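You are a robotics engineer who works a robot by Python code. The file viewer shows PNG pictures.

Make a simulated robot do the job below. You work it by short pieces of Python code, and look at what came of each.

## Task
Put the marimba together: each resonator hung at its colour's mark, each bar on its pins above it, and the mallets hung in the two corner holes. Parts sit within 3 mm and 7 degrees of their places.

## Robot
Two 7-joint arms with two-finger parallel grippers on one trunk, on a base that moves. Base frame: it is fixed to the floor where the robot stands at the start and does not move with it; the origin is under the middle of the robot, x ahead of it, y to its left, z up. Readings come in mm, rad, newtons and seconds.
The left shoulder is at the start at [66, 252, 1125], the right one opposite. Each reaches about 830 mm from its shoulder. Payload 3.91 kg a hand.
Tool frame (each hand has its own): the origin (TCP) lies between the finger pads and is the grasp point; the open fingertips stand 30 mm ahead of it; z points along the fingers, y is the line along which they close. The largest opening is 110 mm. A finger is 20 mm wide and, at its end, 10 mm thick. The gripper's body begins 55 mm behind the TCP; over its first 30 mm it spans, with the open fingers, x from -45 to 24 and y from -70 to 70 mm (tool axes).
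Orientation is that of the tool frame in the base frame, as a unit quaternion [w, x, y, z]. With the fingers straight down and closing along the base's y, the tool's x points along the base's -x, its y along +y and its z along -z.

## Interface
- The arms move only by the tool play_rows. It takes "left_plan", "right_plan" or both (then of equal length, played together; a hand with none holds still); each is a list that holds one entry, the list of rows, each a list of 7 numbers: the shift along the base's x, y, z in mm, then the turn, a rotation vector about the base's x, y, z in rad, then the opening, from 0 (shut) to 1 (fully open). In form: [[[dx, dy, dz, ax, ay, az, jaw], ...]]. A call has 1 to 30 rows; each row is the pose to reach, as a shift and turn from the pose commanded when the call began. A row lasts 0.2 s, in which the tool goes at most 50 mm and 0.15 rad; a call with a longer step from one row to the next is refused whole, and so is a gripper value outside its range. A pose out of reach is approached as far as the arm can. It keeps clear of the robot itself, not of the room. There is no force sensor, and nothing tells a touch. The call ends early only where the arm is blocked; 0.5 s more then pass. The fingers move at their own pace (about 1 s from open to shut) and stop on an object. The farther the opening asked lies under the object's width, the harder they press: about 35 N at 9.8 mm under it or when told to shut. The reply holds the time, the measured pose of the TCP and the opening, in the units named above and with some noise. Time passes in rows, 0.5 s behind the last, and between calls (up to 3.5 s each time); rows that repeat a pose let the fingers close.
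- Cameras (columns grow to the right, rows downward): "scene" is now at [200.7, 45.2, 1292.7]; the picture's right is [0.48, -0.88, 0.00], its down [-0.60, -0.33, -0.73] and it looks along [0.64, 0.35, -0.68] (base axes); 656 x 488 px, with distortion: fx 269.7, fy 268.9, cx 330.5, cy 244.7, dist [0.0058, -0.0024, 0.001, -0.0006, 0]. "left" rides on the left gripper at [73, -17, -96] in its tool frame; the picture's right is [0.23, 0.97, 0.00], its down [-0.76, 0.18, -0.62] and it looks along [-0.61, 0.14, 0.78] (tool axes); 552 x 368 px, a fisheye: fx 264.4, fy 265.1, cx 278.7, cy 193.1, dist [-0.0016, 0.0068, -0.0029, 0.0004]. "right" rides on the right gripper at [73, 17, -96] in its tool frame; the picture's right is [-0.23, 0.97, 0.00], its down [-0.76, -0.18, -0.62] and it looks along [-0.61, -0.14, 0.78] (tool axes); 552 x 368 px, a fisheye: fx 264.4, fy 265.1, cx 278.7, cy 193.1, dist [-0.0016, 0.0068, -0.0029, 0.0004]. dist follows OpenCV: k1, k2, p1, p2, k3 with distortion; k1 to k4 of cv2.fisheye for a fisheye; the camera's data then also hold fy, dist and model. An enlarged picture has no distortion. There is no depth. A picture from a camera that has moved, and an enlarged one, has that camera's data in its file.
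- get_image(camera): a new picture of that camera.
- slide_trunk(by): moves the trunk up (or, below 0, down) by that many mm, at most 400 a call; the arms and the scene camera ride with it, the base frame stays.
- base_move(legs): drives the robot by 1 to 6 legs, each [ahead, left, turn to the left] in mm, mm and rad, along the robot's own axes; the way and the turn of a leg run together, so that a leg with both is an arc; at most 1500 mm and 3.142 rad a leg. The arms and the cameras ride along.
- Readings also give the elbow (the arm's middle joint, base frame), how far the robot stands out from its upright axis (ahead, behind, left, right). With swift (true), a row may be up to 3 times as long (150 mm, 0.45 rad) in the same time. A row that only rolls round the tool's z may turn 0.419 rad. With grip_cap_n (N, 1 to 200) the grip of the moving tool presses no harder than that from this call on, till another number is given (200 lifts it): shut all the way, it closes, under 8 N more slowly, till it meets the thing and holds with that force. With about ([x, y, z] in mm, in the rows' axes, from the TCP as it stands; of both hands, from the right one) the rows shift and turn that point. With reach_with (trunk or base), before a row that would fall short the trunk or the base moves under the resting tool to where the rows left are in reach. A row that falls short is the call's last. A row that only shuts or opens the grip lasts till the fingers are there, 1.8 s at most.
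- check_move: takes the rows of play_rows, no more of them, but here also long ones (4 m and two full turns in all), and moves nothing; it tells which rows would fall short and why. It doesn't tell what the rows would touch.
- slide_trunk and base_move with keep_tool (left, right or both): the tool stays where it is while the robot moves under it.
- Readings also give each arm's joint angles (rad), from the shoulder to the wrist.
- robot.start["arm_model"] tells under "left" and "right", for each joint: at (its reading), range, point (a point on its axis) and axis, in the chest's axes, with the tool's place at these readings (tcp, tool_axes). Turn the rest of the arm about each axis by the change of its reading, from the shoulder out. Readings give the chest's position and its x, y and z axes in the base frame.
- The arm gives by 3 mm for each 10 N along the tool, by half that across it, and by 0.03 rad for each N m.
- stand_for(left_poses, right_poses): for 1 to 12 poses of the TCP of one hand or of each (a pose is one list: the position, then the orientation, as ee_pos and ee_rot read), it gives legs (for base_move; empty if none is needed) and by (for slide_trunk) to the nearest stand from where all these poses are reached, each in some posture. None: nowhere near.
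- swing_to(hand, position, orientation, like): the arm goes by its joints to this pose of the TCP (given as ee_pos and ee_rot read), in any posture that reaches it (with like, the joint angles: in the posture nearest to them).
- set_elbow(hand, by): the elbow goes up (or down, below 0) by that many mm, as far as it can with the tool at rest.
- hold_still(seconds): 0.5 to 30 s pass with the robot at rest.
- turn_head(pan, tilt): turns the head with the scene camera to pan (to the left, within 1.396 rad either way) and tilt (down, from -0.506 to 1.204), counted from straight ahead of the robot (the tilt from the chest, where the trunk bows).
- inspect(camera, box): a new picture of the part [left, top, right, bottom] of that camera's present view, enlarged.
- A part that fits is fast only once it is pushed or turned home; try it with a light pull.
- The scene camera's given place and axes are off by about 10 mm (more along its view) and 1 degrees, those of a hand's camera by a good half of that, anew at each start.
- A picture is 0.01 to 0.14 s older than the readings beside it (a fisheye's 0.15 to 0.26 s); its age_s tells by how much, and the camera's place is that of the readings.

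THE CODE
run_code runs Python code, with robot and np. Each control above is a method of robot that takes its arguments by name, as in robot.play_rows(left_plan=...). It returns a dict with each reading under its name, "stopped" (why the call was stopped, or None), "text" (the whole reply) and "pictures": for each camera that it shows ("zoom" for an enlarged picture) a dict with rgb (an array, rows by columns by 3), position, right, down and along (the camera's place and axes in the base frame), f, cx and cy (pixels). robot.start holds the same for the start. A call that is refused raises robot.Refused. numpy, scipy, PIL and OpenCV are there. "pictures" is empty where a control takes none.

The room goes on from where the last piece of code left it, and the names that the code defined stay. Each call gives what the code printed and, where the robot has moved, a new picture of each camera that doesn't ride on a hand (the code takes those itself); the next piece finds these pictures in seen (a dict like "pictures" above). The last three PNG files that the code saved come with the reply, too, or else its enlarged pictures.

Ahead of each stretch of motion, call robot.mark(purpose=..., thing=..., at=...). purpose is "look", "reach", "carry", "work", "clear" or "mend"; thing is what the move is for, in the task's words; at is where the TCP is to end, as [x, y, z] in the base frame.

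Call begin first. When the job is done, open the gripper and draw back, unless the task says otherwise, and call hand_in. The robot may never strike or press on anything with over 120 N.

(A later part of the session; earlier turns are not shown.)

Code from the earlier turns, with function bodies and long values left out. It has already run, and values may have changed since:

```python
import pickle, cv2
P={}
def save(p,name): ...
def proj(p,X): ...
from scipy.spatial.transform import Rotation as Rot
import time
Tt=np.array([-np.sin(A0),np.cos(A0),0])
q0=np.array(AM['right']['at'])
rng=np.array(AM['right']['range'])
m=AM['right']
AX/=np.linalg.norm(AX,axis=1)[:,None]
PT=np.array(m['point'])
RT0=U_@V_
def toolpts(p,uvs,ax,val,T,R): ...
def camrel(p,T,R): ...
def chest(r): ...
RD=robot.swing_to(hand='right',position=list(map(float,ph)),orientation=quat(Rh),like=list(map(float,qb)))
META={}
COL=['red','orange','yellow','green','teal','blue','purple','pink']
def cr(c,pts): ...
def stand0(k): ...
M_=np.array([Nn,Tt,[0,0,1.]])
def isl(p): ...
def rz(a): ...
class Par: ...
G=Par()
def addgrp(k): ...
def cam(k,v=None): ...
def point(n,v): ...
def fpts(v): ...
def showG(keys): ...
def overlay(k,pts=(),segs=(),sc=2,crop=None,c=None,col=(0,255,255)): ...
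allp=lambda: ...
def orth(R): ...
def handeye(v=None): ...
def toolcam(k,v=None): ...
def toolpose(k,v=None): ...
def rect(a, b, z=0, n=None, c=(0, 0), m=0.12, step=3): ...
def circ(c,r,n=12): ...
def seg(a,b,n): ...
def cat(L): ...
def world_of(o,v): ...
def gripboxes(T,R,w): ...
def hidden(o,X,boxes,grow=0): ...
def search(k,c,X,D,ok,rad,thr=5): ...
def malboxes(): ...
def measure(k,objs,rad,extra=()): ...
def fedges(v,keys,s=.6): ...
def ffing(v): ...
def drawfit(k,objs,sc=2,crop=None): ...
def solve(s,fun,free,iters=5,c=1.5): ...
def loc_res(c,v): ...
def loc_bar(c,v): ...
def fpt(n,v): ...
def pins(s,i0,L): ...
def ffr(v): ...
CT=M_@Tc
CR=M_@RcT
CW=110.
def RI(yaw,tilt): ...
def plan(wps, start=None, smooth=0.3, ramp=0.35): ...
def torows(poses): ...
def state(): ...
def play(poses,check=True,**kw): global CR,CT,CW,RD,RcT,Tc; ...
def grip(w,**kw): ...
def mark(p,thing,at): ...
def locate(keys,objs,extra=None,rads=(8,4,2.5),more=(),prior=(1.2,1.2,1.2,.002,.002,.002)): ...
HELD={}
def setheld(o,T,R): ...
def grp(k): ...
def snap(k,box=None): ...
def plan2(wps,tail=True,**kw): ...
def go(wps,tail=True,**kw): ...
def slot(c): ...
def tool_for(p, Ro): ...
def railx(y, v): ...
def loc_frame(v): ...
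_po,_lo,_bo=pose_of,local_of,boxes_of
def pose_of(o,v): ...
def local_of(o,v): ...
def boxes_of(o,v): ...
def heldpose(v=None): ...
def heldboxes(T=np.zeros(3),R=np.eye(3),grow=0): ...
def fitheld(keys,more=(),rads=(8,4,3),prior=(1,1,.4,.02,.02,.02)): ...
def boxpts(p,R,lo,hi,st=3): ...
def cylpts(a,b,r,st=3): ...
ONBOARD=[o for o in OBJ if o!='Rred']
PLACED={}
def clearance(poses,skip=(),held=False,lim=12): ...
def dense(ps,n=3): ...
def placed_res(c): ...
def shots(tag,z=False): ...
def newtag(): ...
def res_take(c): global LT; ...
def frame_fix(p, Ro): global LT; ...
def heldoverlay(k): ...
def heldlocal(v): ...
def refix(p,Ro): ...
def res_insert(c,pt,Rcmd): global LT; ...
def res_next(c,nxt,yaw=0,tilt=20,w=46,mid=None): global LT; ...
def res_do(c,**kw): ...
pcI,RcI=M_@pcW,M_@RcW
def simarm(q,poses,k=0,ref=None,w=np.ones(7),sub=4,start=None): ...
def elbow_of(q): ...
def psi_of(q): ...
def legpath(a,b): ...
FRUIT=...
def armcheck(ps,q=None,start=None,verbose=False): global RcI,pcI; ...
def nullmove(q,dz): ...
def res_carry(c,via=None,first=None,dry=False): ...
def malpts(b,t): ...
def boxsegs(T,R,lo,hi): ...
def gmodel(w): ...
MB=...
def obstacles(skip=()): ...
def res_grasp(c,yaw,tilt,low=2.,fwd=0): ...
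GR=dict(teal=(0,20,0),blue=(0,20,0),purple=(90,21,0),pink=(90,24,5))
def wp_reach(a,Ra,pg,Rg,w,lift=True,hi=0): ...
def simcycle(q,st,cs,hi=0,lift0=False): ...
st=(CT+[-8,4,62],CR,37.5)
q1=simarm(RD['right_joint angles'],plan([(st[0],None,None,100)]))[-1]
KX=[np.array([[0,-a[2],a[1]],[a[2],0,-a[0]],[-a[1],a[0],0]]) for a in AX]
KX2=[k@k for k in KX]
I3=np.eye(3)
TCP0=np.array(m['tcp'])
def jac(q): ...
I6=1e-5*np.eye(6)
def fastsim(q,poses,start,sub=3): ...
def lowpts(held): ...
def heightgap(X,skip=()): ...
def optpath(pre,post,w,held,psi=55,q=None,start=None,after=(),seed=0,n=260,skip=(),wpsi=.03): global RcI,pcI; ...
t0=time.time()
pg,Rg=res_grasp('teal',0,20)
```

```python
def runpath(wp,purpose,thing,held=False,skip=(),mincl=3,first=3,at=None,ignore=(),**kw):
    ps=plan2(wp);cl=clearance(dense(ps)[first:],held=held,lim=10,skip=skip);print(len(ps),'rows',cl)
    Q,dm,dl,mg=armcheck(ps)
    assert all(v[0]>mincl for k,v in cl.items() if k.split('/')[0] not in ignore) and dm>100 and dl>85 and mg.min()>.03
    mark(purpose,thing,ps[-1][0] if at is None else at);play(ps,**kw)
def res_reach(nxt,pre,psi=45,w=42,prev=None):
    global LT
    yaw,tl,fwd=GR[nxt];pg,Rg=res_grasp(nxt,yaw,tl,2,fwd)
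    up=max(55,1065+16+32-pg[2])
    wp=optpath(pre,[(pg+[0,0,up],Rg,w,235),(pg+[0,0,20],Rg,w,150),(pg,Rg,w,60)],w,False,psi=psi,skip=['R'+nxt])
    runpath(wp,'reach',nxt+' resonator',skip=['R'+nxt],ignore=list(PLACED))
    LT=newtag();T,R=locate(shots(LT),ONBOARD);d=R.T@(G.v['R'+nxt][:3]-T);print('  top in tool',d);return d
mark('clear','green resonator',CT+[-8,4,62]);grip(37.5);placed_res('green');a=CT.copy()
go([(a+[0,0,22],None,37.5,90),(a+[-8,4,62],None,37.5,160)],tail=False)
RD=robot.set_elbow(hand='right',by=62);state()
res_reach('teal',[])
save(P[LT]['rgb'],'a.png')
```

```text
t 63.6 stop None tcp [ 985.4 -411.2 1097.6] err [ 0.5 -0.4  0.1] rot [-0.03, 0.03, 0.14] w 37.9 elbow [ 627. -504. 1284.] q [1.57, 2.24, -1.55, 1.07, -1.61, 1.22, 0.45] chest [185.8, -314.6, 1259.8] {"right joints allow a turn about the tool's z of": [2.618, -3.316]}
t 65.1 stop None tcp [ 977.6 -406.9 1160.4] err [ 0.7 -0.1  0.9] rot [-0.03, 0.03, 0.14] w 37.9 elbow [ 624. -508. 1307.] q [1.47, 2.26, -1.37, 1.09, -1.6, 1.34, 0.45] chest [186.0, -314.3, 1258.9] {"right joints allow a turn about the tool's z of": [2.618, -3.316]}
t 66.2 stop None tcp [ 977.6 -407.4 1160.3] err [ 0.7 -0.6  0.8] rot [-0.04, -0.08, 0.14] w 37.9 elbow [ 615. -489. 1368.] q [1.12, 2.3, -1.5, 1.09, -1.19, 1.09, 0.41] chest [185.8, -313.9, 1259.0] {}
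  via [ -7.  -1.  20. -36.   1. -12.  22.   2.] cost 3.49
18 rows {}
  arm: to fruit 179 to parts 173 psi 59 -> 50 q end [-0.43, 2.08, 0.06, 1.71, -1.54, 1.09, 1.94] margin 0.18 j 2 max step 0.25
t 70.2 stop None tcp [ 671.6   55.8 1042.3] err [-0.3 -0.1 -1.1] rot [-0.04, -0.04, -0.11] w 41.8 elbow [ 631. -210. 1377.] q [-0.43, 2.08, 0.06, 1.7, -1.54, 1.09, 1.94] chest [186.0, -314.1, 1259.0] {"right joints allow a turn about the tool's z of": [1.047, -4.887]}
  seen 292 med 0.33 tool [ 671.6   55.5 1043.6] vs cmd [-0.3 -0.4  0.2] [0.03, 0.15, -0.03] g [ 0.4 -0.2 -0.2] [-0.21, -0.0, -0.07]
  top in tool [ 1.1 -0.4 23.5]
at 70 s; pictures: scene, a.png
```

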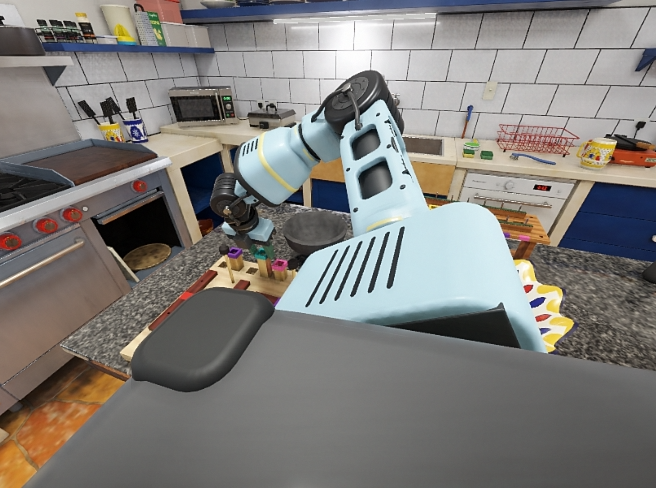

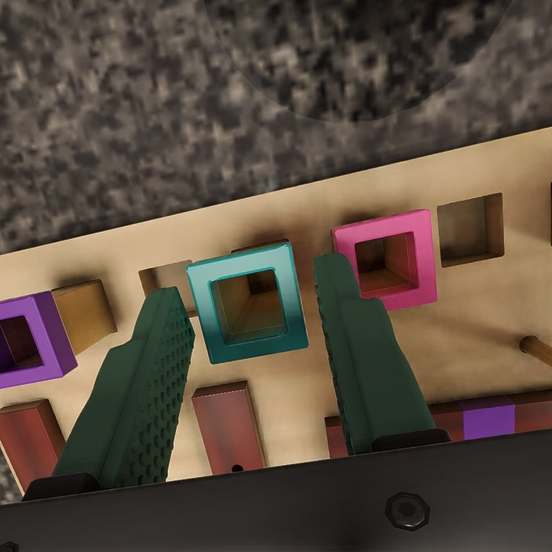

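```python
def res_carry(c,psi=55,hov=20,lift=95):
    f=HELD['R'].T@np.array([1.,0,0]);HELD['R']=HELD['R']@rz(np.round(np.arctan2(f[1],f[0])/(np.pi/2))*np.pi/2)
    L=130-9*COL.index(c);Rf=rz(G.v['F'][3]);s=slot(c);ph,Rh=tool_for(s+[0,0,L+hov],Rf);a=CT.copy();top=ph+[-16,8,41+14-hov]
    wp=optpath([(a+[0,0,22],None,None,70),(a+[3,0,lift],None,None,200)],[(top,Rh,None,235),(ph,Rh,None,100)],None,True,psi=psi,after=[(ph-[0,0,L+hov-13],None,None,100)])
    runpath(wp,'carry',c+' resonator',held=True,mincl=3,at=tool_for(s+[0,0,12],Rf)[0])
    return frame_fix(s+[0,0,12.9],Rf)
def res_next(c,nxt,**kw):
    mark('clear',c+' resonator',CT+[-8,4,62]);grip(37.5);placed_res(c);a=CT.copy()
    return res_reach(nxt,[(a+[0,0,22],None,37.5,90),(a+[-8,4,62],None,37.5,180)],**kw)
im=res_do('teal');res_next('teal','blue');save(np.hstack([im,P[LT]['rgb']]),'a.png')
```

```text
t 71.0 stop None tcp [ 672.4   55.  1044.1] err [ 0.5 -0.9  0.7] rot [-0.04, -0.04, -0.11] w 30.8 elbow [ 631. -210. 1377.] q [-0.43, 2.08, 0.06, 1.7, -1.54, 1.09, 1.94] chest [186.1, -314.2, 1259.0] {"right joints allow a turn about the tool's z of": [1.047, -4.887]}
  seen 295 med 0.29 tool [ 672.1   55.6 1043.6] vs cmd [ 0.2 -0.2  0.1] [0.12, 0.14, -0.03] g [ 0.4 -0.6 -0.2] [-0.22, -0.09, -0.1]
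  held at [ 0.7 -0.2 23.2] [-0.12, -0.14, 1.73]
  via [ 54. -64.  51. -98.  30.  -8.  35. -43.] cost 4.01
21 rows {}
  arm: to fruit 173 to parts 177 psi 50 -> 72 q end [1.23, 2.29, -1.4, 0.9, -1.28, 1.28, 0.25] margin 0.17 j 2 max step 0.25
t 75.5 stop None tcp [ 985.6 -456.2 1196.5] err [ 0.1  0.3 -1.3] rot [-0.38, 0.14, 0.04] w 30.8 elbow [ 613. -492. 1358.] q [1.21, 2.29, -1.41, 0.89, -1.26, 1.27, 0.24] chest [186.2, -314.4, 1259.3] {"right joints allow a turn about the tool's z of": [2.793, -3.142]}
  seen 647 med 0.26 tool [ 984.3 -457.  1197.9] vs cmd [-1.2 -0.6  0.1] [-0.31, 0.18, 0.03] g [0.9 0.9 0.2] [-0.05, -0.06, -0.01]
  held rel target [ -1.3  -0.7 101.2] [-0.31, 0.18, 0.03]
  held 80 med 0.23 shift [ 0.   0.1 -0.2] deg [-0.09, 0.17, -0.13] sd [0.03, 0.03, 0.14] [0.22, 0.03, 0.12]
  held rel target [ -1.3  -0.5 100.9] [-0.4, 0.35, -0.1]
t 77.8 stop None tcp [ 986.7 -456.6 1097.3] err [-0.  -0.6  0.4] rot [-0.03, 0.15, 0.07] w 30.8 elbow [ 621. -511. 1311.] q [1.41, 2.27, -1.65, 0.98, -1.33, 1.09, 0.3] chest [186.1, -314.3, 1259.1] {"right joints allow a turn about the tool's z of": [2.793, -3.316]}
  seen 375 med 0.35 tool [ 986.4 -456.4 1096.9] vs cmd [-0.3 -0.3 -0.1] [-0.1, 0.17, -0.07] g [0.3 0.2 0.1] [0.0, 0.02, 0.16]
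  held 69 med 0.44 shift [-0.  -0.  -0.1] deg [-0.05, 0.14, 0.03] sd [0.03, 0.04, 0.16] [0.22, 0.03, 0.13]
  collar top rel slot [ 0.9  0.3 12.7]
t 78.6 stop None tcp [ 986.8 -456.3 1097.1] err [ 0.1 -0.2  0.2] rot [-0.03, 0.15, 0.07] w 37.9 elbow [ 622. -509. 1312.] q [1.41, 2.27, -1.65, 0.98, -1.33, 1.09, 0.3] chest [186.1, -314.1, 1259.1] {"right joints allow a turn about the tool's z of": [2.793, -3.316]}
  via [   7.   35.   27. -112.  -15.   37.   30.  -94.] cost 3.34
19 rows {'Rgreen/tip': (3.3, 0), 'Rteal/tip': (3.6, 0), 'MR/back': (7.0, 53), 'Rteal/tip2': (7.1, 0), 'Rgreen/tip2': (7.2, 0)}
  arm: to fruit 157 to parts 150 psi 69 -> 61 q end [0.61, 1.96, -0.89, 2.13, -1.82, 1.19, 2.0] margin 0.16 j 2 max step 0.17
t 82.6 stop None tcp [ 675.7  -84.7 1035.1] err [-0.2  0.4  0.7] rot [-0.02, 0.09, -0.13] w 41.9 elbow [ 660. -355. 1357.] q [0.61, 1.95, -0.89, 2.12, -1.82, 1.19, 1.99] chest [185.1, -316.0, 1260.3] {"right joints allow a turn about the tool's z of": [1.047, -5.061]}
  seen 229 med 0.33 tool [ 675.1  -85.1 1035.8] vs cmd [-0.8  0.   1.4] [0.06, 0.2, -0.01] g [ 0.1  0.9 -1. ] [-0.14, -0.02, -0.11]
  top in tool [ 1.2  0.1 24.7]
at 83 s; pictures: scene, a.png
```

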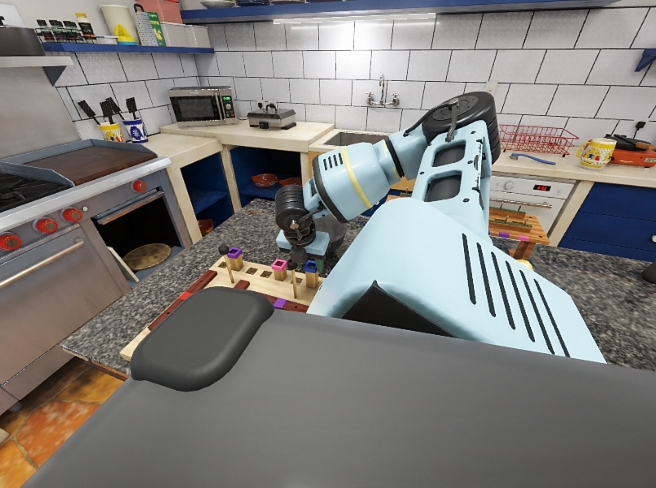

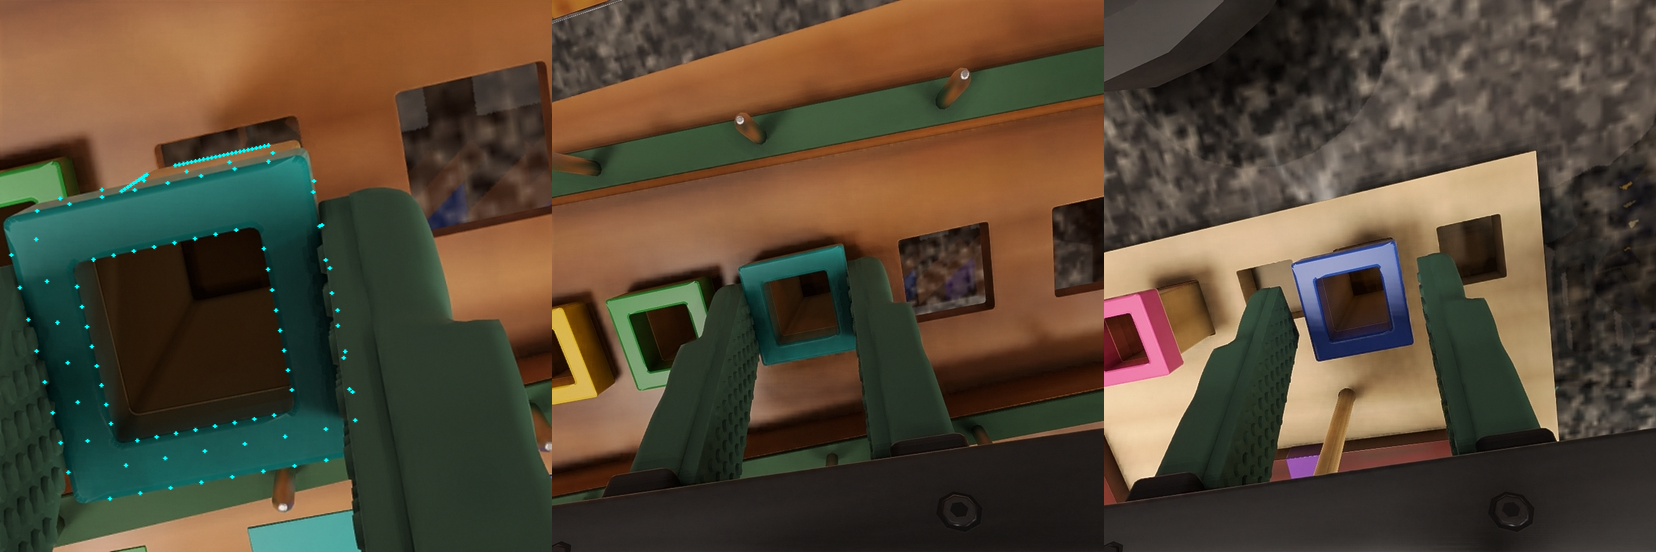

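```python
im=res_do('blue');save(im,'a.png')
yaw,tl,fwd=GR['purple'];pg,Rg=res_grasp('purple',yaw,tl,2,fwd);a=CT.copy()
for seed in range(2):
    wp=optpath([(a+[0,0,22],None,37.5,90),(a+[-8,4,62],None,37.5,180)],[(pg+[0,0,90],Rg,42,235),(pg+[0,0,20],Rg,42,150),(pg,Rg,42,60)],42,False,psi=45,skip=['Rpurple'],seed=seed)
    ps=plan2(wp);print(len(ps),end='');armcheck(ps)
```

```text
t 83.2 stop None tcp [ 675.7  -84.7 1035. ] err [-0.2  0.4  0.6] rot [-0.02, 0.09, -0.13] w 31.1 elbow [ 660. -355. 1357.] q [0.61, 1.95, -0.89, 2.12, -1.82, 1.19, 1.99] chest [185.1, -316.0, 1260.3] {"right joints allow a turn about the tool's z of": [1.047, -5.061]}
  seen 213 med 0.3 tool [ 675.3  -85.3 1035. ] vs cmd [-0.6 -0.2  0.6] [-0.0, 0.22, 0.0] g [ 0.2  0.5 -0.4] [-0.15, 0.05, -0.11]
  held at [ 1.4 -0.2 23.9] [0.0, -0.22, 1.47]
  via [   2.   59.    4.  -48.   51.   19.   46. -124.] cost 3.74
20 rows {}
  arm: to fruit 167 to parts 155 psi 62 -> 76 q end [1.32, 2.3, -1.43, 0.8, -1.32, 1.3, 0.13] margin 0.16 j 2 max step 0.15
t 87.6 stop None tcp [ 984.1 -502.3 1189.3] err [-0.5  0.   0. ] rot [-0.15, -0.21, 0.27] w 31.0 elbow [ 610. -509. 1342.] q [1.31, 2.31, -1.44, 0.82, -1.31, 1.29, 0.13] chest [185.2, -313.1, 1259.4] {"right joints allow a turn about the tool's z of": [2.967, -3.142]}
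  seen 683 med 0.33 tool [ 983.7 -502.8 1188.3] vs cmd [-0.9 -0.4 -1. ] [-0.17, -0.23, 0.15] g [0.7 0.5 1.1] [0.03, -0.02, 0.12]
  held rel target [-0.8 -0.5 91.2] [-0.17, -0.23, 0.15]
  held 78 med 0.26 shift [0.1 0.2 0.2] deg [-0.01, -0.06, 0.27] sd [0.03, 0.03, 0.14] [0.22, 0.03, 0.13]
  held rel target [-0.7 -0.2 91.3] [-0.18, -0.28, 0.42]
t 89.6 stop None tcp [ 985.3 -502.9 1096.6] err [-0.1 -0.7 -0.4] rot [-0.14, 0.2, 0.11] w 31.0 elbow [ 614. -520. 1296.] q [1.5, 2.3, -1.65, 0.88, -1.37, 1.15, 0.18] chest [185.4, -313.0, 1259.4] {"right joints allow a turn about the tool's z of": [2.793, -3.142]}
  seen 409 med 0.35 tool [ 985.1 -502.4 1096.4] vs cmd [-0.2 -0.3 -0.7] [-0.01, 0.05, 0.03] g [0.7 0.1 0.7] [0.13, -0.17, 0.02]
  held 81 med 0.35 shift [-0.  -0.  -0.1] deg [-0.08, 0.59, -0.05] sd [0.03, 0.03, 0.15] [0.21, 0.03, 0.12]
  collar top rel slot [ 0.6  0.1 12.1]
  via [  2.  37.   2.  31. -50.  23. -51.  62.] cost 10.18
25  arm: to fruit 117 to parts 156 psi 75 -> 89 q end [1.32, 1.38, -1.26, 1.41, -1.64, 1.12, 0.02] margin 0.16 j 2 max step 0.14
  via [-20. 142.  -4.  57.  11.  59. -51. 104.] cost 10.22
25  arm: to fruit 116 to parts 156 psi 75 -> 90 q end [1.31, 1.37, -1.24, 1.41, -1.64, 1.12, 0.02] margin 0.18 j 2 max step 0.14
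at 90 s; pictures: scene, a.png
```

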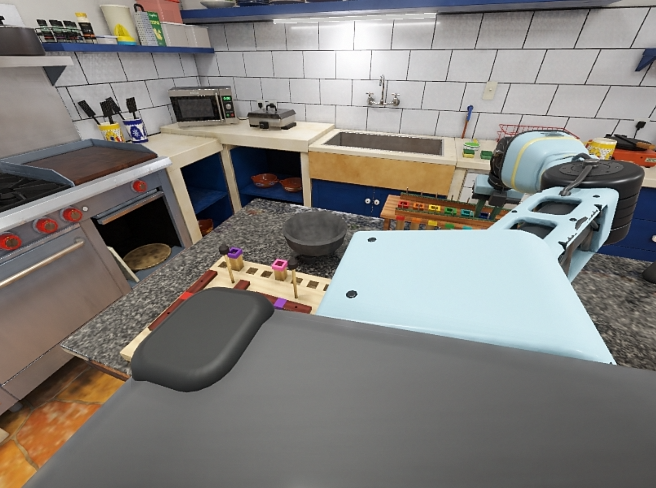

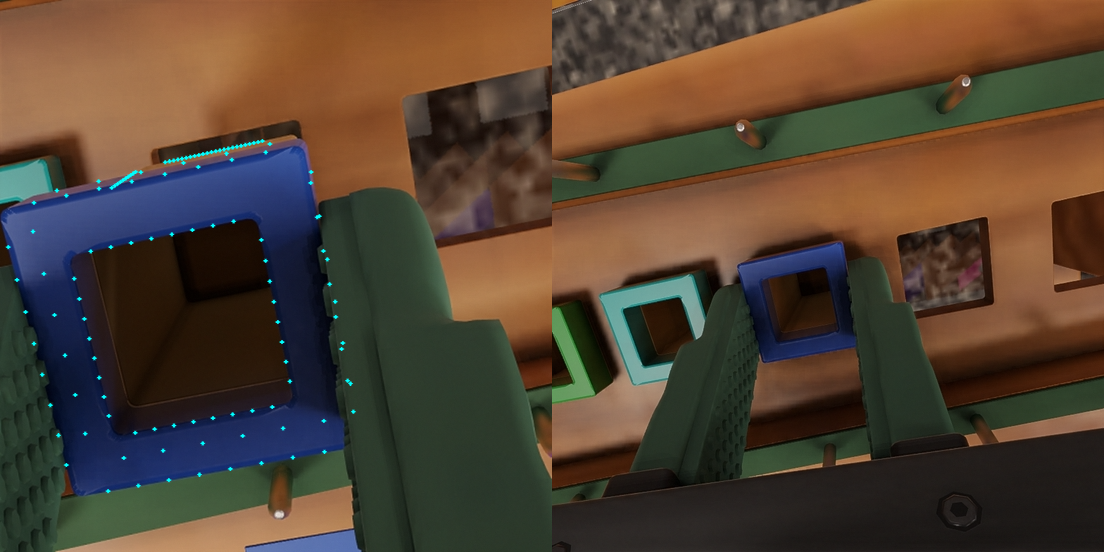

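```python
st=(CT+[-8,4,62],CR,37.5);q1=fastsim(RD['right_joint angles'],plan([(st[0],None,None,100)]),(CT,CR))[0][-1];print(psi_of(q1),elbow_of(q1))
for dz in[60,75,90]:
    q=nullmove(q1,dz);print(dz,psi_of(q))
    wp=optpath([],[(pg+[0,0,90],Rg,42,235),(pg+[0,0,20],Rg,42,150),(pg,Rg,42,60)],42,False,psi=45,skip=['Rpurple'],q=q,start=st)
    ps=plan2(wp,start=st);print(len(ps),end='');armcheck(ps,q,st)
```

```text
75.22067969693472 [ 606.3 -522.  1328.1]
60 38.133196822547525
  via [ 29.  -1.   4. -20. -32.  87.  -2.  22.] cost 4.44
22  arm: to fruit 181 to parts 158 psi 38 -> 49 q end [-0.62, 2.04, 0.17, 1.41, -1.02, 0.67, -0.13] margin 0.16 j 2 max step 0.26
75 23.57131535433511
  via [27.  7.  1.  9.  2. 33. 11. 29.] cost 4.49
22  arm: to fruit 185 to parts 158 psi 24 -> 38 q end [-0.6, 2.16, -0.0, 1.41, -0.75, 0.57, -0.27] margin 0.17 j 2 max step 0.18
90 0.17809401580380357
  via [ 31.  21.  19.  27.  72.  46. -46.  68.] cost 5.45
24  arm: to fruit 185 to parts 158 psi 1 -> 23 q end [-0.63, 2.32, -0.19, 1.41, -0.28, 0.48, -0.58] margin 0.17 j 2 max step 0.16
at 90 s; pictures: none, as the robot has not moved
```

```python
mark('clear','blue resonator',CT+[-8,4,62]);grip(37.5);placed_res('blue');a=CT.copy()
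go([(a+[0,0,22],None,37.5,90),(a+[-8,4,62],None,37.5,160)],tail=False)
RD=robot.set_elbow(hand='right',by=72);state()
res_reach('purple',[],psi=40,w=40)
save(np.hstack([drawfit(LT,ONBOARD,sc=1),P[LT+'w']['rgb']]),'a.png')
```

```text
t 90.7 stop None tcp [ 985.2 -502.5 1096.7] err [-0.1 -0.4 -0.3] rot [-0.14, 0.2, 0.11] w 37.5 elbow [ 614. -520. 1296.] q [1.5, 2.3, -1.65, 0.88, -1.37, 1.15, 0.18] chest [185.4, -313.2, 1259.4] {"right joints allow a turn about the tool's z of": [2.793, -3.142]}
t 92.1 stop None tcp [ 977.9 -498.  1158.7] err [ 0.6  0.1 -0.3] rot [-0.14, 0.2, 0.11] w 37.5 elbow [ 608. -522. 1327.] q [1.36, 2.34, -1.5, 0.92, -1.33, 1.24, 0.19] chest [185.3, -313.1, 1259.4] {"right joints allow a turn about the tool's z of": [2.793, -3.142]}
t 93.6 stop None tcp [ 978.1 -497.7 1158.2] err [ 0.8  0.4 -0.8] rot [-0.15, 0.09, 0.11] w 37.5 elbow [ 612. -470. 1395.] q [0.91, 2.3, -1.85, 0.92, -0.56, 0.96, -0.02] chest [185.5, -313.6, 1259.9] {}
  via [ 35. -17.   6.  -6.   8.   9.   8.   6.] cost 4.44
22 rows {'ML/rail': (9.5, 62), 'ML/fin': (9.7, 62)}
  arm: to fruit 184 to parts 158 psi 32 -> 44 q end [-0.61, 2.09, 0.09, 1.41, -0.91, 0.62, -0.18] margin 0.16 j 2 max step 0.22
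t 98.3 stop None tcp [ 678.4  140.7 1025.5] err [ 0.1 -0.3  0.2] rot [0.17, -0.18, -0.17] w 39.7 elbow [ 628. -183. 1359.] q [-0.62, 2.1, 0.08, 1.41, -0.89, 0.61, -0.19] chest [186.4, -313.5, 1259.0] {"right joints allow a turn about the tool's z of": [4.014, -2.967]}
  seen 281 med 0.25 tool [ 678.   140.8 1026.3] vs cmd [-0.3 -0.2  1. ] [0.3, -0.07, -0.05] g [-0.1  0.7 -0.8] [0.1, -0.08, -0.16]
  top in tool [ 0.5  0.2 24.3]
at 98 s; pictures: scene, a.png
```

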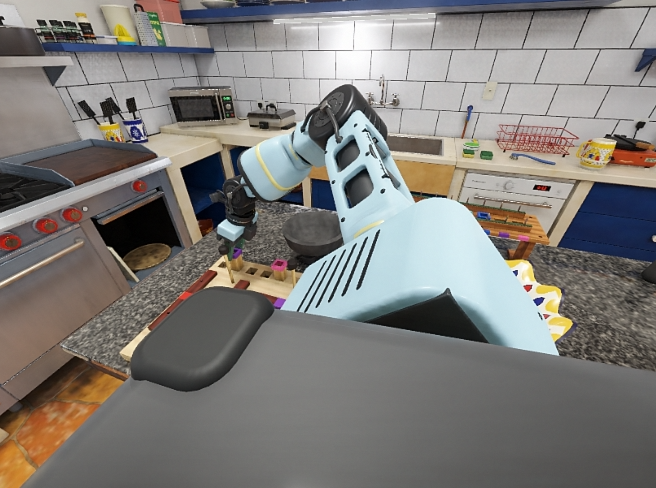

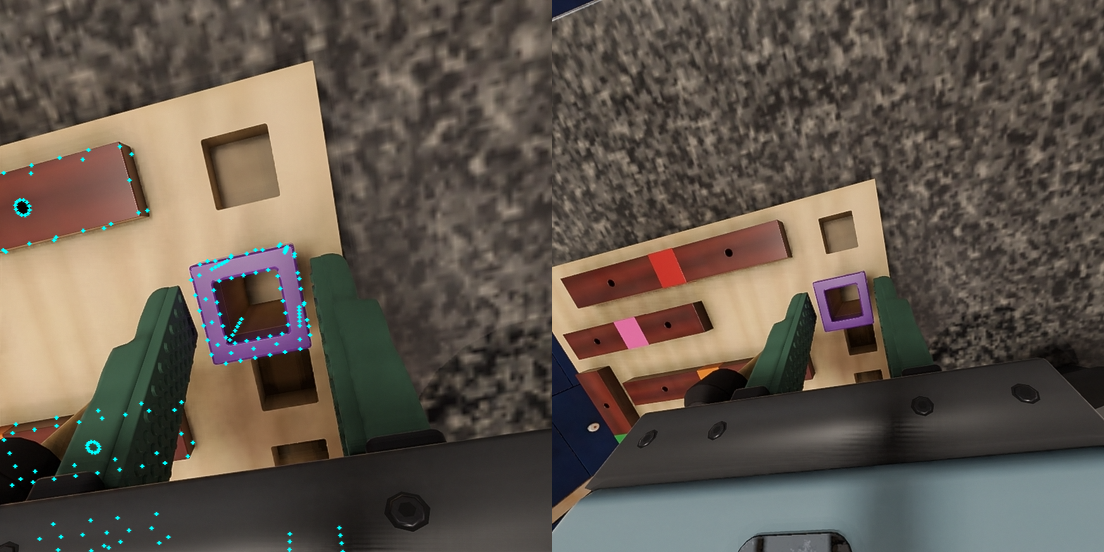

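```python
def res_do(c,**kw):
    res_take(c);res_carry(c,**kw)
    p0_=HELD['R'].copy();dr=fitheld([LT+'z'],rads=(5,3),prior=(.7,.3,.3,.004,.004,.01));im0=dr(LT+'z',1)
    save(im0,'a.png')
    assert np.degrees(Rot.from_matrix(p0_.T@HELD['R']).magnitude())<1.2
    pt,Rcmd=refix(slot(c)+[0,0,12.9],rz(G.v['F'][3]))
    res_insert(c,pt,Rcmd);return np.hstack([im0,P[LT]['rgb']])
im=res_do('purple',hov=17);save(im,'a.png')
res_next('purple','pink',psi=42,w=40);save(np.hstack([im,P[LT+'w']['rgb']]),'a.png')
```

```text
t 98.9 stop None tcp [ 678.4  140.7 1025.4] err [ 0.1 -0.3  0.1] rot [0.17, -0.18, -0.17] w 30.8 elbow [ 628. -183. 1359.] q [-0.62, 2.1, 0.08, 1.41, -0.89, 0.61, -0.19] chest [186.4, -313.4, 1259.0] {"right joints allow a turn about the tool's z of": [4.014, -2.967]}
  seen 256 med 0.25 tool [ 678.2  140.7 1025.6] vs cmd [-0.1 -0.3  0.3] [0.35, -0.05, -0.06] g [ 0.2  0.7 -0.2] [0.15, -0.11, -0.16]
  held at [ 0.9  0.  23.7] [-0.35, 0.06, 2.56]
  via [  6.  31.  49.  10. 105. -21.  56.  -6.] cost 5.03
25 rows {}
  arm: to fruit 178 to parts 162 psi 44 -> 46 q end [1.1, 2.32, -1.8, 0.74, -0.76, 1.08, -0.08] margin 0.16 j 2 max step 0.2
t 104.1 stop None tcp [ 984.8 -548.1 1177.2] err [ 0.5 -0.2  0.3] rot [0.22, -0.05, -0.08] w 30.7 elbow [ 610. -494. 1370.] q [1.1, 2.31, -1.82, 0.72, -0.73, 1.08, -0.09] chest [185.3, -312.8, 1258.8] {"right joints allow a turn about the tool's z of": [3.491, -2.967]}
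  seen 653 med 0.29 tool [ 983.3 -548.8 1177.1] vs cmd [-1.  -0.9  0.1] [0.23, -0.1, -0.15] g [1.2 0.9 0. ] [0.05, -0.04, 0.05]
  held rel target [-1.  -0.8 80.2] [0.23, -0.1, -0.15]
  held 54 med 0.29 shift [-0.1  0.4  0.2] deg [-0.05, 0.02, -0.78] sd [0.03, 0.03, 0.14] [0.22, 0.17, 0.13]
  held rel target [-1.1 -0.4 80.4] [0.18, -0.07, -0.92]
t 106.1 stop None tcp [ 986.4 -548.  1097.5] err [ 0.9 -0.4  0.8] rot [-0.11, 0.04, -0.04] w 30.7 elbow [ 616. -503. 1335.] q [1.24, 2.27, -1.97, 0.79, -0.76, 0.93, -0.08] chest [185.4, -312.7, 1258.8] {"right joints allow a turn about the tool's z of": [3.491, -2.967]}
  seen 386 med 0.39 tool [ 985.2 -547.8 1098.2] vs cmd [-0.2 -0.2  1.5] [-0.13, -0.11, -0.02] g [ 0.2  0.9 -1.4] [0.16, -0.0, -0.03]
  held 56 med 0.58 shift [ 0.  -0.1 -0. ] deg [-0.08, 0.27, -0.05] sd [0.03, 0.04, 0.17] [0.22, 0.17, 0.14]
  collar top rel slot [ 0.8  0.5 14.4]
t 107.2 stop None tcp [ 986.4 -547.8 1097.3] err [ 1.  -0.2  0.6] rot [-0.11, 0.04, -0.04] w 37.8 elbow [ 616. -503. 1335.] q [1.24, 2.27, -1.97, 0.79, -0.76, 0.93, -0.08] chest [185.5, -312.9, 1258.8] {"right joints allow a turn about the tool's z of": [3.491, -2.967]}
  via [ 61.  37.  24. -11.   2. 109.  33.  15.] cost 4.2
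24 rows {'Rblue/tip': (2.2, 0), 'Rpurple/tip': (3.2, 0), 'Rblue/tip2': (5.9, 0), 'Rpurple/tip2': (6.5, 0), 'MR/rail': (6.6, 68)}
  arm: to fruit 164 to parts 138 psi 43 -> 53 q end [0.39, 1.95, -0.83, 1.86, -1.31, 0.53, -0.01] margin 0.16 j 2 max step 0.13
t 112.2 stop None tcp [ 682.5    3.6 1016.5] err [ 0.6 -0.2  0.2] rot [-0.09, -0.2, -0.11] w 39.7 elbow [ 658. -326. 1365.] q [0.36, 1.96, -0.8, 1.86, -1.31, 0.52, -0.01] chest [184.9, -314.6, 1259.0] {"right joints allow a turn about the tool's z of": [5.061, -2.967]}
  seen 427 med 0.2 tool [ 681.9    3.3 1019. ] vs cmd [-0.  -0.4  2.7] [0.0, -0.14, 0.02] g [-0.1  1.3 -2.5] [0.07, -0.04, -0.15]
  top in tool [-4.5 -0.  24.3]
at 112 s; pictures: scene, a.png
```

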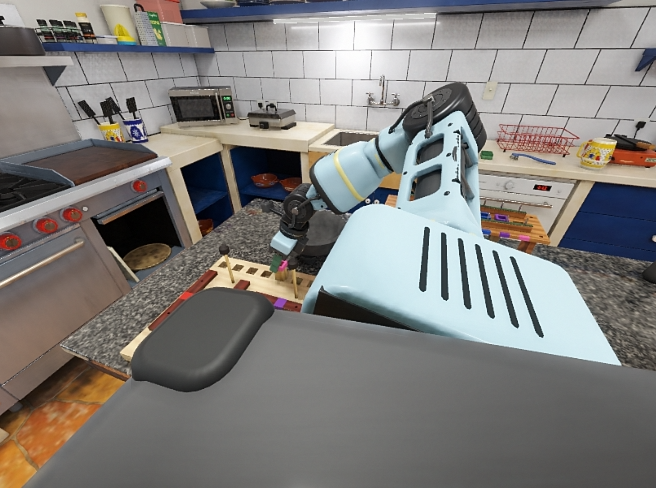

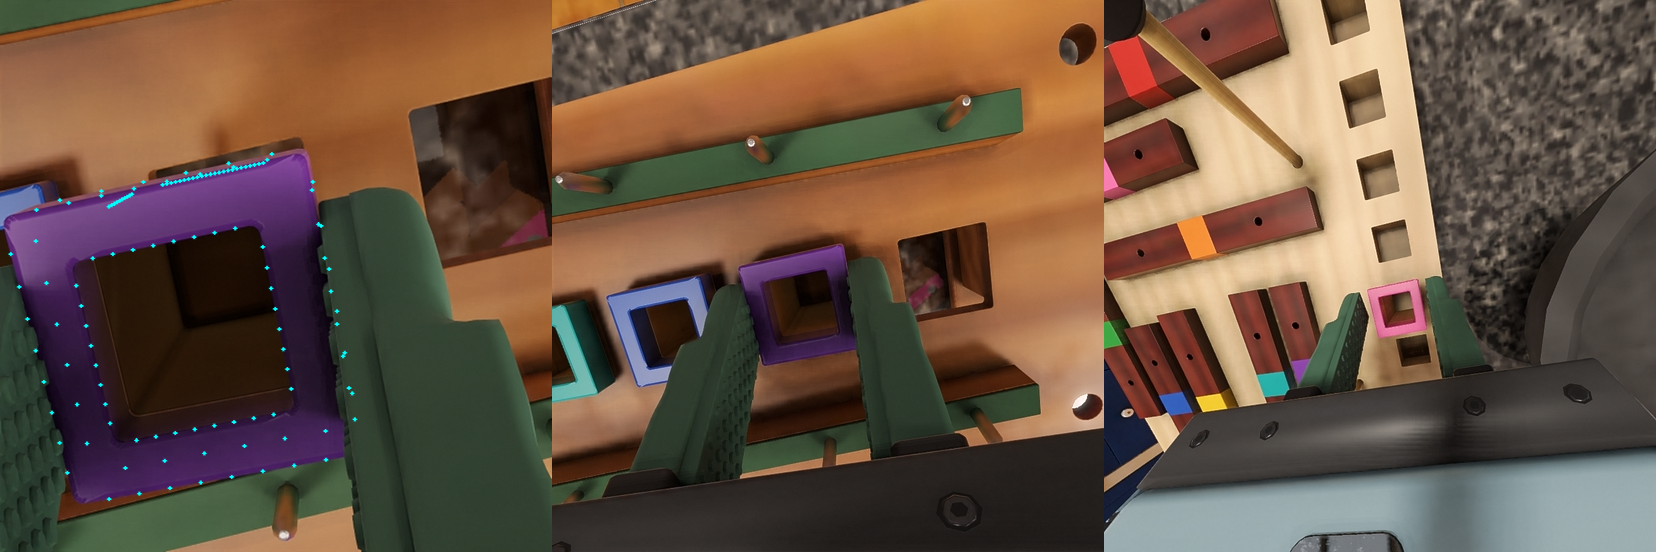

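```python
res_take('pink');assert HELD['p'][2]<25.5
res_carry('pink',hov=14)
dr=fitheld([LT+'z'],rads=(5,3),prior=(.7,.3,.3,.004,.004,.01));save(np.hstack([dr(LT+'z',1),drawfit(LT,['F'],sc=1)]),'a.png')
pt,Rcmd=refix(slot('pink')+[0,0,12.6],rz(G.v['F'][3]))
```

```text
t 112.8 stop None tcp [ 682.6    3.5 1016.5] err [ 0.7 -0.3  0.2] rot [-0.09, -0.2, -0.11] w 30.8 elbow [ 658. -326. 1365.] q [0.36, 1.96, -0.8, 1.86, -1.31, 0.52, -0.01] chest [184.9, -314.7, 1259.0] {"right joints allow a turn about the tool's z of": [5.061, -2.967]}
  seen 408 med 0.22 tool [ 682.2    3.6 1017.4] vs cmd [ 0.3 -0.2  1.1] [-0.01, -0.15, 0.02] g [ 0.3  0.5 -1. ] [0.06, -0.02, -0.15]
  held at [-4.  -0.4 22.7] [0.01, 0.15, 1.82]
  via [ -10.   86.   39. -113.  103.   45.   50.  -18.] cost 4.53
24 rows {}
  arm: to fruit 167 to parts 142 psi 52 -> 49 q end [1.24, 2.29, -1.87, 0.56, -0.76, 1.1, -0.23] margin 0.16 j 2 max step 0.17
t 117.9 stop None tcp [ 987.3 -594.6 1166.6] err [-0.7 -0.2  1. ] rot [-0.12, -0.09, 0.11] w 30.8 elbow [ 614. -503. 1342.] q [1.23, 2.3, -1.89, 0.57, -0.73, 1.09, -0.24] chest [184.8, -314.6, 1259.0] {"right joints allow a turn about the tool's z of": [3.491, -2.793]}
  seen 536 med 0.3 tool [ 986.9 -594.8 1165.1] vs cmd [-1.1 -0.4 -0.5] [-0.04, -0.15, 0.15] g [0.8 0.9 0.7] [0.04, -0.07, -0.06]
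  held rel target [-1.  -0.4 67.6] [-0.04, -0.15, 0.15]
  held 50 med 0.14 shift [0.  0.  0.3] deg [-0.01, 0.11, -0.31] sd [0.03, 0.04, 0.15] [0.22, 0.17, 0.16]
  held rel target [-1.  -0.3 68.3] [-0.05, -0.04, -0.17]
at 118 s; pictures: scene, a.png
```

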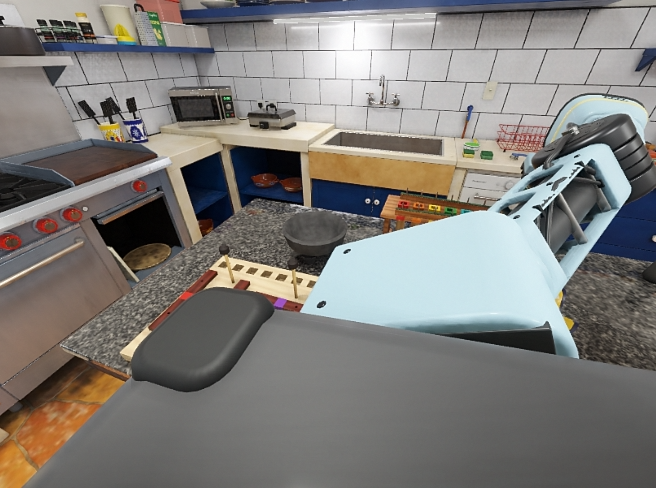

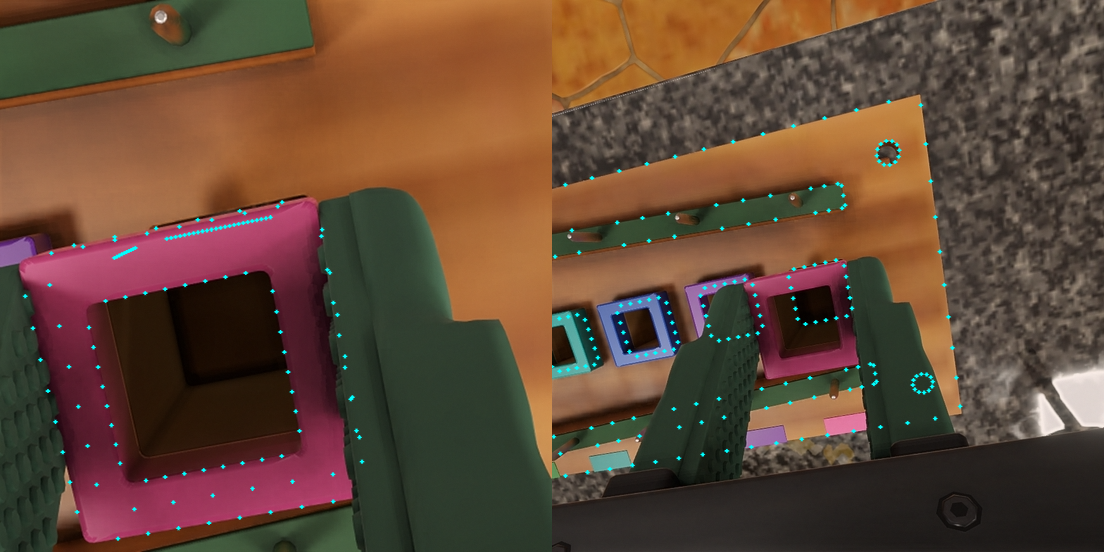

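```python
def res_insert(c,pt,Rcmd):
    global LT
    z0=CT[2]-pt[2]
    go([(pt+[0,0,z0-8],Rcmd,None,50),(pt+[0,0,z0-30],None,None,55),(pt+[0,0,10],None,None,110),(pt,None,None,40)])
    LT=newtag();ks=shots(LT,True);T,R=locate(ks,['F']+list(PLACED),extra=heldboxes(CT,CR,1))
    dr=fitheld([LT+'z'],rads=(6,3),prior=(.7,.3,1,.004,.004,.01))
    d=T+R@HELD['p']-slot(c);print('  collar top rel slot',d)
    assert np.abs(d[:2]).max()<1.6 and 11<d[2]<15
res_insert('pink',pt,Rcmd)
ims=[]
for k in[k for k in P if k[:2] in('r7','rk') and k[-1] not in'wz' and META[k]['CT'][0]>900 and META[k]['CT'][2]<1110]:
    c=cam(k)
    for cc in COL:
        X=fpt(f'pin_{cc}_F',G.v);u,v=proj(c,X)[0]
        if 40<u<512 and 25<v<500 and abs(u-276)<150:
            im=overlay(k,list(circ(X,1,8)[0])+list(circ(X-[0,0,G.v['pinh'][0]-20],2,10)[0]),sc=4);im=cv2.copyMakeBorder(im,200,200,200,200,0)
            ims.append(im[int(v*4)+140:int(v*4)+440,int(u*4)+60:int(u*4)+340])
print(len(ims));ims=ims[:12]+[ims[0]*0]*(12-len(ims[:12]));save(np.vstack([np.hstack(ims[:6]),np.hstack(ims[6:])]),'a.png')
```

```text
t 119.7 stop None tcp [ 989.9 -594.8 1097.1] err [ 0.9 -0.7  0.2] rot [-0.16, -0.13, -0.06] w 30.8 elbow [ 615. -514. 1310.] q [1.36, 2.28, -2.01, 0.63, -0.77, 0.96, -0.22] chest [184.9, -314.6, 1259.0] {"right joints allow a turn about the tool's z of": [3.491, -2.793]}
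  seen 332 med 0.49 tool [ 987.6 -594.6 1097. ] vs cmd [-1.4 -0.5  0.2] [-0.08, -0.33, 0.06] g [1.  1.6 0.1] [0.17, -0.09, -0.16]
  held 52 med 0.39 shift [ 0.  -0.   0.2] deg [-0.03, 0.22, -0.02] sd [0.03, 0.04, 0.17] [0.22, 0.17, 0.15]
  collar top rel slot [-0.2 -0.2 13. ]
13
at 120 s; pictures: scene, a.png
```

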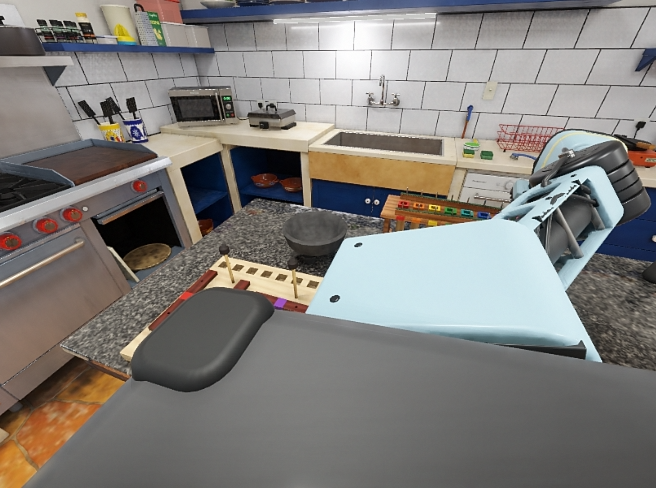

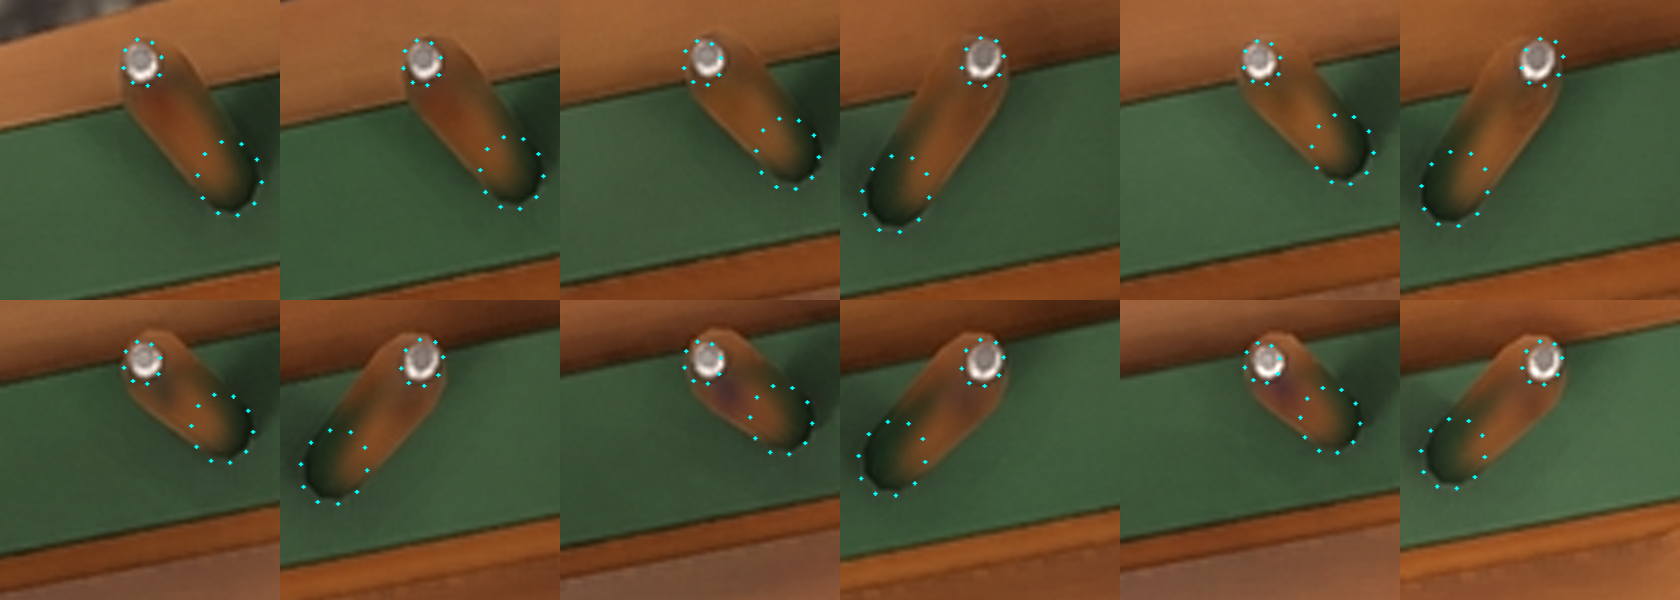

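```python
_lr=loc_res
def loc_res(c,v):
    X,D=_lr(c,v);return (X[:60],D[:60]) if 'R'+c in PLACED else (X,D)
KFR=[k for k in P if k[:2]=='rk' and k[-1]!='z' and META[k]['CT'][0]>900]
# which resonators were already hanging in each picture
def placed_at(k):
    i=int(round((-272.5-META[k]['CT'][1])/46));return ['R'+c for c in COL[:i]],i
def heldbx(k):
    T,R=toolpose(k);i=placed_at(k)[1];top=T+R@np.array([1. if i<7 else -4,0,23]);return [(top,np.eye(3),[-18,-18,-13],[18,18,1]),(top,np.eye(3),[-15,-15,-(130-9*i)],[15,15,0])]
KFR=[k for k in KFR if META[k]['CT'][2]>1150 or k[-1]=='w']
fr=['F','pitch','plate','hole','rail','mh','mhr']+list(PLACED)+list({('g',grp(k)) for k in KFR})
G.pri['F']=(G.v['F'].copy(),np.array([2,2,2,.01]))
for rad in[3,2]:
    for k in KFR: measure(k,['F']+placed_at(k)[0],rad,heldbx(k))
    e=G.solve(lambda v:fedges(v,KFR,.7),fr,iters=2)
print(len(e),np.median(np.abs(e))*.7);showG(fr[:7])
for o in PLACED: print(o,G.v[o][:3]-slot(o[1:]),np.degrees(G.v[o][3]-G.v['F'][3]).round(1),G.sd[o][:3])
```

```text
5670 0.14770446574060878
F [994.9994, -433.063, 1061.0422, -0.004] +- [0.3145, 0.313, 0.3312, 0.0005]
pitch [46.1448] +- [0.0288]
plate [75.2825, 220.9089, -220.708] +- [0.0469, 0.1771, 0.1331]
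hole [27.6444] +- [0.0339]
rail [20.3898, 9.9536, 18.7666] +- [0.1342, 0.0263, 0.0829]
mh [55.2309, -203.6773] +- [0.0554, 0.1202]
mhr [4.7983] +- [0.0297]
Rred [-0.3  0.7 12.2] -0.3 [0.3 0.3 0.3]
Rorange [-0.5  0.5 12.6] 0.2 [0.3 0.3 0.3]
Ryellow [ 0.2  0.3 12.8] 0.1 [0.3 0.3 0.3]
Rgreen [-0.5  0.3 12.9] 0.0 [0.3 0.3 0.4]
Rteal [ 0.6  0.5 12.9] 0.1 [0.3 0.3 0.4]
Rblue [ 0.4  0.3 13.1] -0.1 [0.3 0.4 0.5]
Rpurple [ 0.4  0.  13. ] 0.5 [0.3 0.7 1.3]
at 120 s; pictures: none, as the robot has not moved
```

```python
G.v['pitch']=np.array([46.]);G.v['plate']=np.array([75.,220,-220]);G.v['rail']=np.array([20.2,9.95,18.7]);G.v['mh']=np.array([55.,-203]);G.v['hole']=np.array([27.6]);G.v['mhr']=np.array([4.8])
e=G.solve(lambda v:fedges(v,KFR,.7),['F']+fr[7:],iters=2);print(np.median(np.abs(e))*.7,G.v['F'].round(3).tolist())
for o in PLACED: print(o,G.v[o][:3]-slot(o[1:]),end=';')
G.v['bh']=np.array([12.]);G.v['bw']=np.array([28.])
for i,c in enumerate(COL): G.v['L'+c]=np.array([210.-9*i])
BARZ={}
def pose_of(o,v):
    if o=='F': return v['F'][:3],rz(v['F'][3])
    if o[0]=='B' and o in BARZ: b=v[o];return np.array([b[0],b[1],v['Z'+o][0]]),rz(b[2])
    return _po(o,v)
def bar_grasp(c,tilt,off=0,low=2.3,side=0):
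    b=G.v['B'+c];R=RI(np.degrees(b[2]),tilt);Q=rz(b[2])
    C_=np.array([b[0],b[1],G.v['zb'][0]])+[0,0,-12+low+9.6*np.sin(np.radians(tilt))]+Q[:,0]*(4.2*np.tan(np.radians(tilt))+off)+Q[:,1]*side
    return C_-30*R[:,2],R
a=CT.copy();pre=[(a+[0,0,22],None,37.5,90),(a+[-8,4,62],None,37.5,180)]
print()
for tl in[20,15]:
    pg,Rg=bar_grasp('red',tl);print(clearance([(pg,Rg,36)],lim=8))
    wp=optpath(pre,[(pg+[0,0,60],Rg,36,235),(pg+[0,0,20],Rg,36,150),(pg,Rg,36,60)],36,False,psi=55,n=400)
    ps=plan2(wp);print(len(ps),end='');armcheck(ps)
```

```text
0.15796027103659527 [994.74, -433.218, 1061.702, -0.004]
Rred [-0.2  0.8 12. ];Rorange [-0.4  0.6 12.3];Ryellow [ 0.2  0.5 12.5];Rgreen [-0.5  0.5 12.5];Rteal [ 0.7  0.6 12.4];Rblue [ 0.5  0.5 12.5];Rpurple [ 0.4  0.1 12.4];
{'Bpink/tip2': (1.8, 0), 'Bpink/tip': (3.5, 0), 'Bred/tip': (4.0, 0), 'Bred/tip2': (4.0, 0)}
  via [187. 122.  26.   3.  -3. -21.  64.  -7.] cost 20.8
31  arm: to fruit 157 to parts 202 psi 48 -> 2 q end [-0.98, 2.91, -0.07, 1.31, -0.61, 0.7, 1.78] margin -0.35 j 2 max step 0.26
{'Bpink/tip2': (1.8, 0), 'Bpink/tip': (3.5, 0), 'Bred/tip': (4.0, 0), 'Bred/tip2': (4.0, 0)}
  via [175. 127.  27.  24.   7. -28.  63.  -6.] cost 18.61
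31  arm: to fruit 157 to parts 190 psi 48 -> 7 q end [-0.97, 2.83, -0.01, 1.29, -0.59, 0.73, 1.71] margin -0.27 j 2 max step 0.26
at 120 s; pictures: none, as the robot has not moved
```

```python
_chest=chest;SHIFT=[0.]
def chest(r): p,R=_chest(r);return p+SHIFT[0]*Tt,R
def bar_place_pose(c,tilt,off=0,h=0):
    Rp=RI(np.degrees(G.v['F'][3]),tilt);return slot(c)+[off+1.5,0,20+2.3+3.3+h]-30*Rp[:,2],Rp
def fakeheld(c,tilt,off=0):
    p,R=bar_place_pose(c,tilt,off);HELD.update(o='B'+c,p=R.T@(slot(c)+[0,0,32]-p),R=R.T@rz(G.v['F'][3]))
def simbars(q,st,items,pre0=True,n=200):
    for j,(c,tl,off,psi1,psi2) in enumerate(items):
        pg,Rg=bar_grasp(c,tl,off);a=st[0];pre=[(a+[0,0,22],None,36,90),(a+[-5,2,45],None,36,180)] if(pre0 or j) else []
        wp=optpath(pre,[(pg+[0,0,60],Rg,36,235),(pg,Rg,36,90)],36,False,psi=psi1,q=q,start=st,n=n);ps=plan2(wp,start=st);print(c,'reach',len(ps),end='');q=armcheck(ps,q,st)[0][-1];st=ps[-1]
        if psi2 is None: break
        fakeheld(c,tl,off);pt,Rp=bar_place_pose(c,tl,off);a=st[0]
        wp=optpath([(a+[0,0,25],None,None,90),(a+[0,0,70],None,None,200)],[(pt+[-8,4,45],Rp,None,235),(pt+[0,0,28],Rp,None,90),(pt,Rp,None,60)],None,True,psi=psi2,q=q,start=st,n=n);ps=plan2(wp,start=st);print(c,'carry',len(ps),end='');q=armcheck(ps,q,st)[0][-1];st=ps[-1]
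    return q,st
HSAVE=dict(HELD)
a=CT.copy();st=(a+[-8,4,62],CR,37.5);SHIFT[0]=0;armcheck([st]);q1=fastsim(RD['right_joint angles'],plan([(st[0],None,None,100)]),(CT,CR))[0][-1]
for sh in[100,150]:
    SHIFT[0]=sh;print('shift',sh)
    simbars(q1,(st[0]+[0,sh,0],st[1],st[2]),[('red',20,0,55,45),('orange',20,0,55,45),('pink',20,0,55,None)],pre0=False)
SHIFT[0]=0;HELD.update(HSAVE)
```

```text
arm: to fruit 173 to parts 433 psi 47 -> 47 q end [1.21, 2.34, -1.89, 0.69, -0.74, 1.04, -0.19] margin 0.23 j 2 max step 0
shift 100
  via [ 176.  154.   24.  126.   25.   20.  118. -104.] cost 22.85
red reach 28  arm: to fruit 188 to parts 202 psi 45 -> -6 q end [-0.8, 3.0, -0.23, 1.78, -0.64, 0.39, 1.9] margin -0.43 j 2 max step 0.24
  via [ 37. -13. 160.  15.  29. -19.  79.  33.] cost 19.16
red carry 24  arm: to fruit 197 to parts 204 psi -6 -> 40 q end [0.87, 2.19, -1.62, 1.07, -0.88, 0.88, 0.37] margin -0.43 j 2 max step 0.16
  via [ 117.  211.  -19. -131.  309.   30.   56.  -23.] cost 7.62
orange reach 27  arm: to fruit 198 to parts 194 psi 40 -> 23 q end [-0.6, 2.54, -0.06, 2.19, -1.7, 0.69, 2.72] margin 0.02 j 2 max step 0.3
  via [ -16.   42.   20. -143.   15.   19.   25.   46.] cost 7.84
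orange carry 22  arm: to fruit 189 to parts 198 psi 23 -> 51 q end [1.1, 2.24, -1.66, 1.03, -1.05, 0.97, 0.33] margin 0.02 j 2 max step 0.19
  via [ 82.  34.  28.  32.  22. -16. -33.  33.] cost 7.06
pink reach 24  arm: to fruit 190 to parts 170 psi 51 -> 39 q end [-0.79, 2.48, 0.33, 2.03, -1.61, 0.96, 2.66] margin 0.08 j 2 max step 0.26
shift 150
  via [185. 116.  23.  42. -74.  46.  22. -64.] cost 24.77
red reach 27  arm: to fruit 196 to parts 202 psi 45 -> -13 q end [-0.77, 3.08, -0.33, 1.98, -0.57, 0.21, 1.87] margin -0.52 j 2 max step 0.24
  via [ 37. -13. 160.  15.  29. -19.  79.  33.] cost 21.17
red carry 24  arm: to fruit 206 to parts 204 psi -13 -> 42 q end [0.98, 2.23, -1.71, 1.02, -0.87, 0.9, 0.25] margin -0.51 j 2 max step 0.18
  via [-53. -53.  14.  41. -10.   5. -34. -81.] cost 26.04
orange reach 22  arm: to fruit 199 to parts 170 psi 42 -> -25 q end [-0.77, 3.2, -0.48, 2.35, -0.44, -0.15, 1.76] margin -0.63 j 2 max step 0.25
  via [ -48.   51.   17. -149.   19.  -12.   29.  -44.] cost 23.73
orange carry 22  arm: to fruit 201 to parts 198 psi -24 -> 42 q end [1.06, 2.26, -1.8, 0.95, -0.83, 0.92, 0.13] margin -0.63 j 2 max step 0.23
  via [  76.   48.   19.  -56.  180.  -40.   37. -237.] cost 28.74
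pink reach 24  arm: to fruit 202 to parts 210 psi 43 -> -19 q end [-0.74, 3.29, -0.28, 2.21, -0.62, 0.06, 2.09] margin -0.72 j 2 max step 0.18
at 120 s; pictures: none, as the robot has not moved
```

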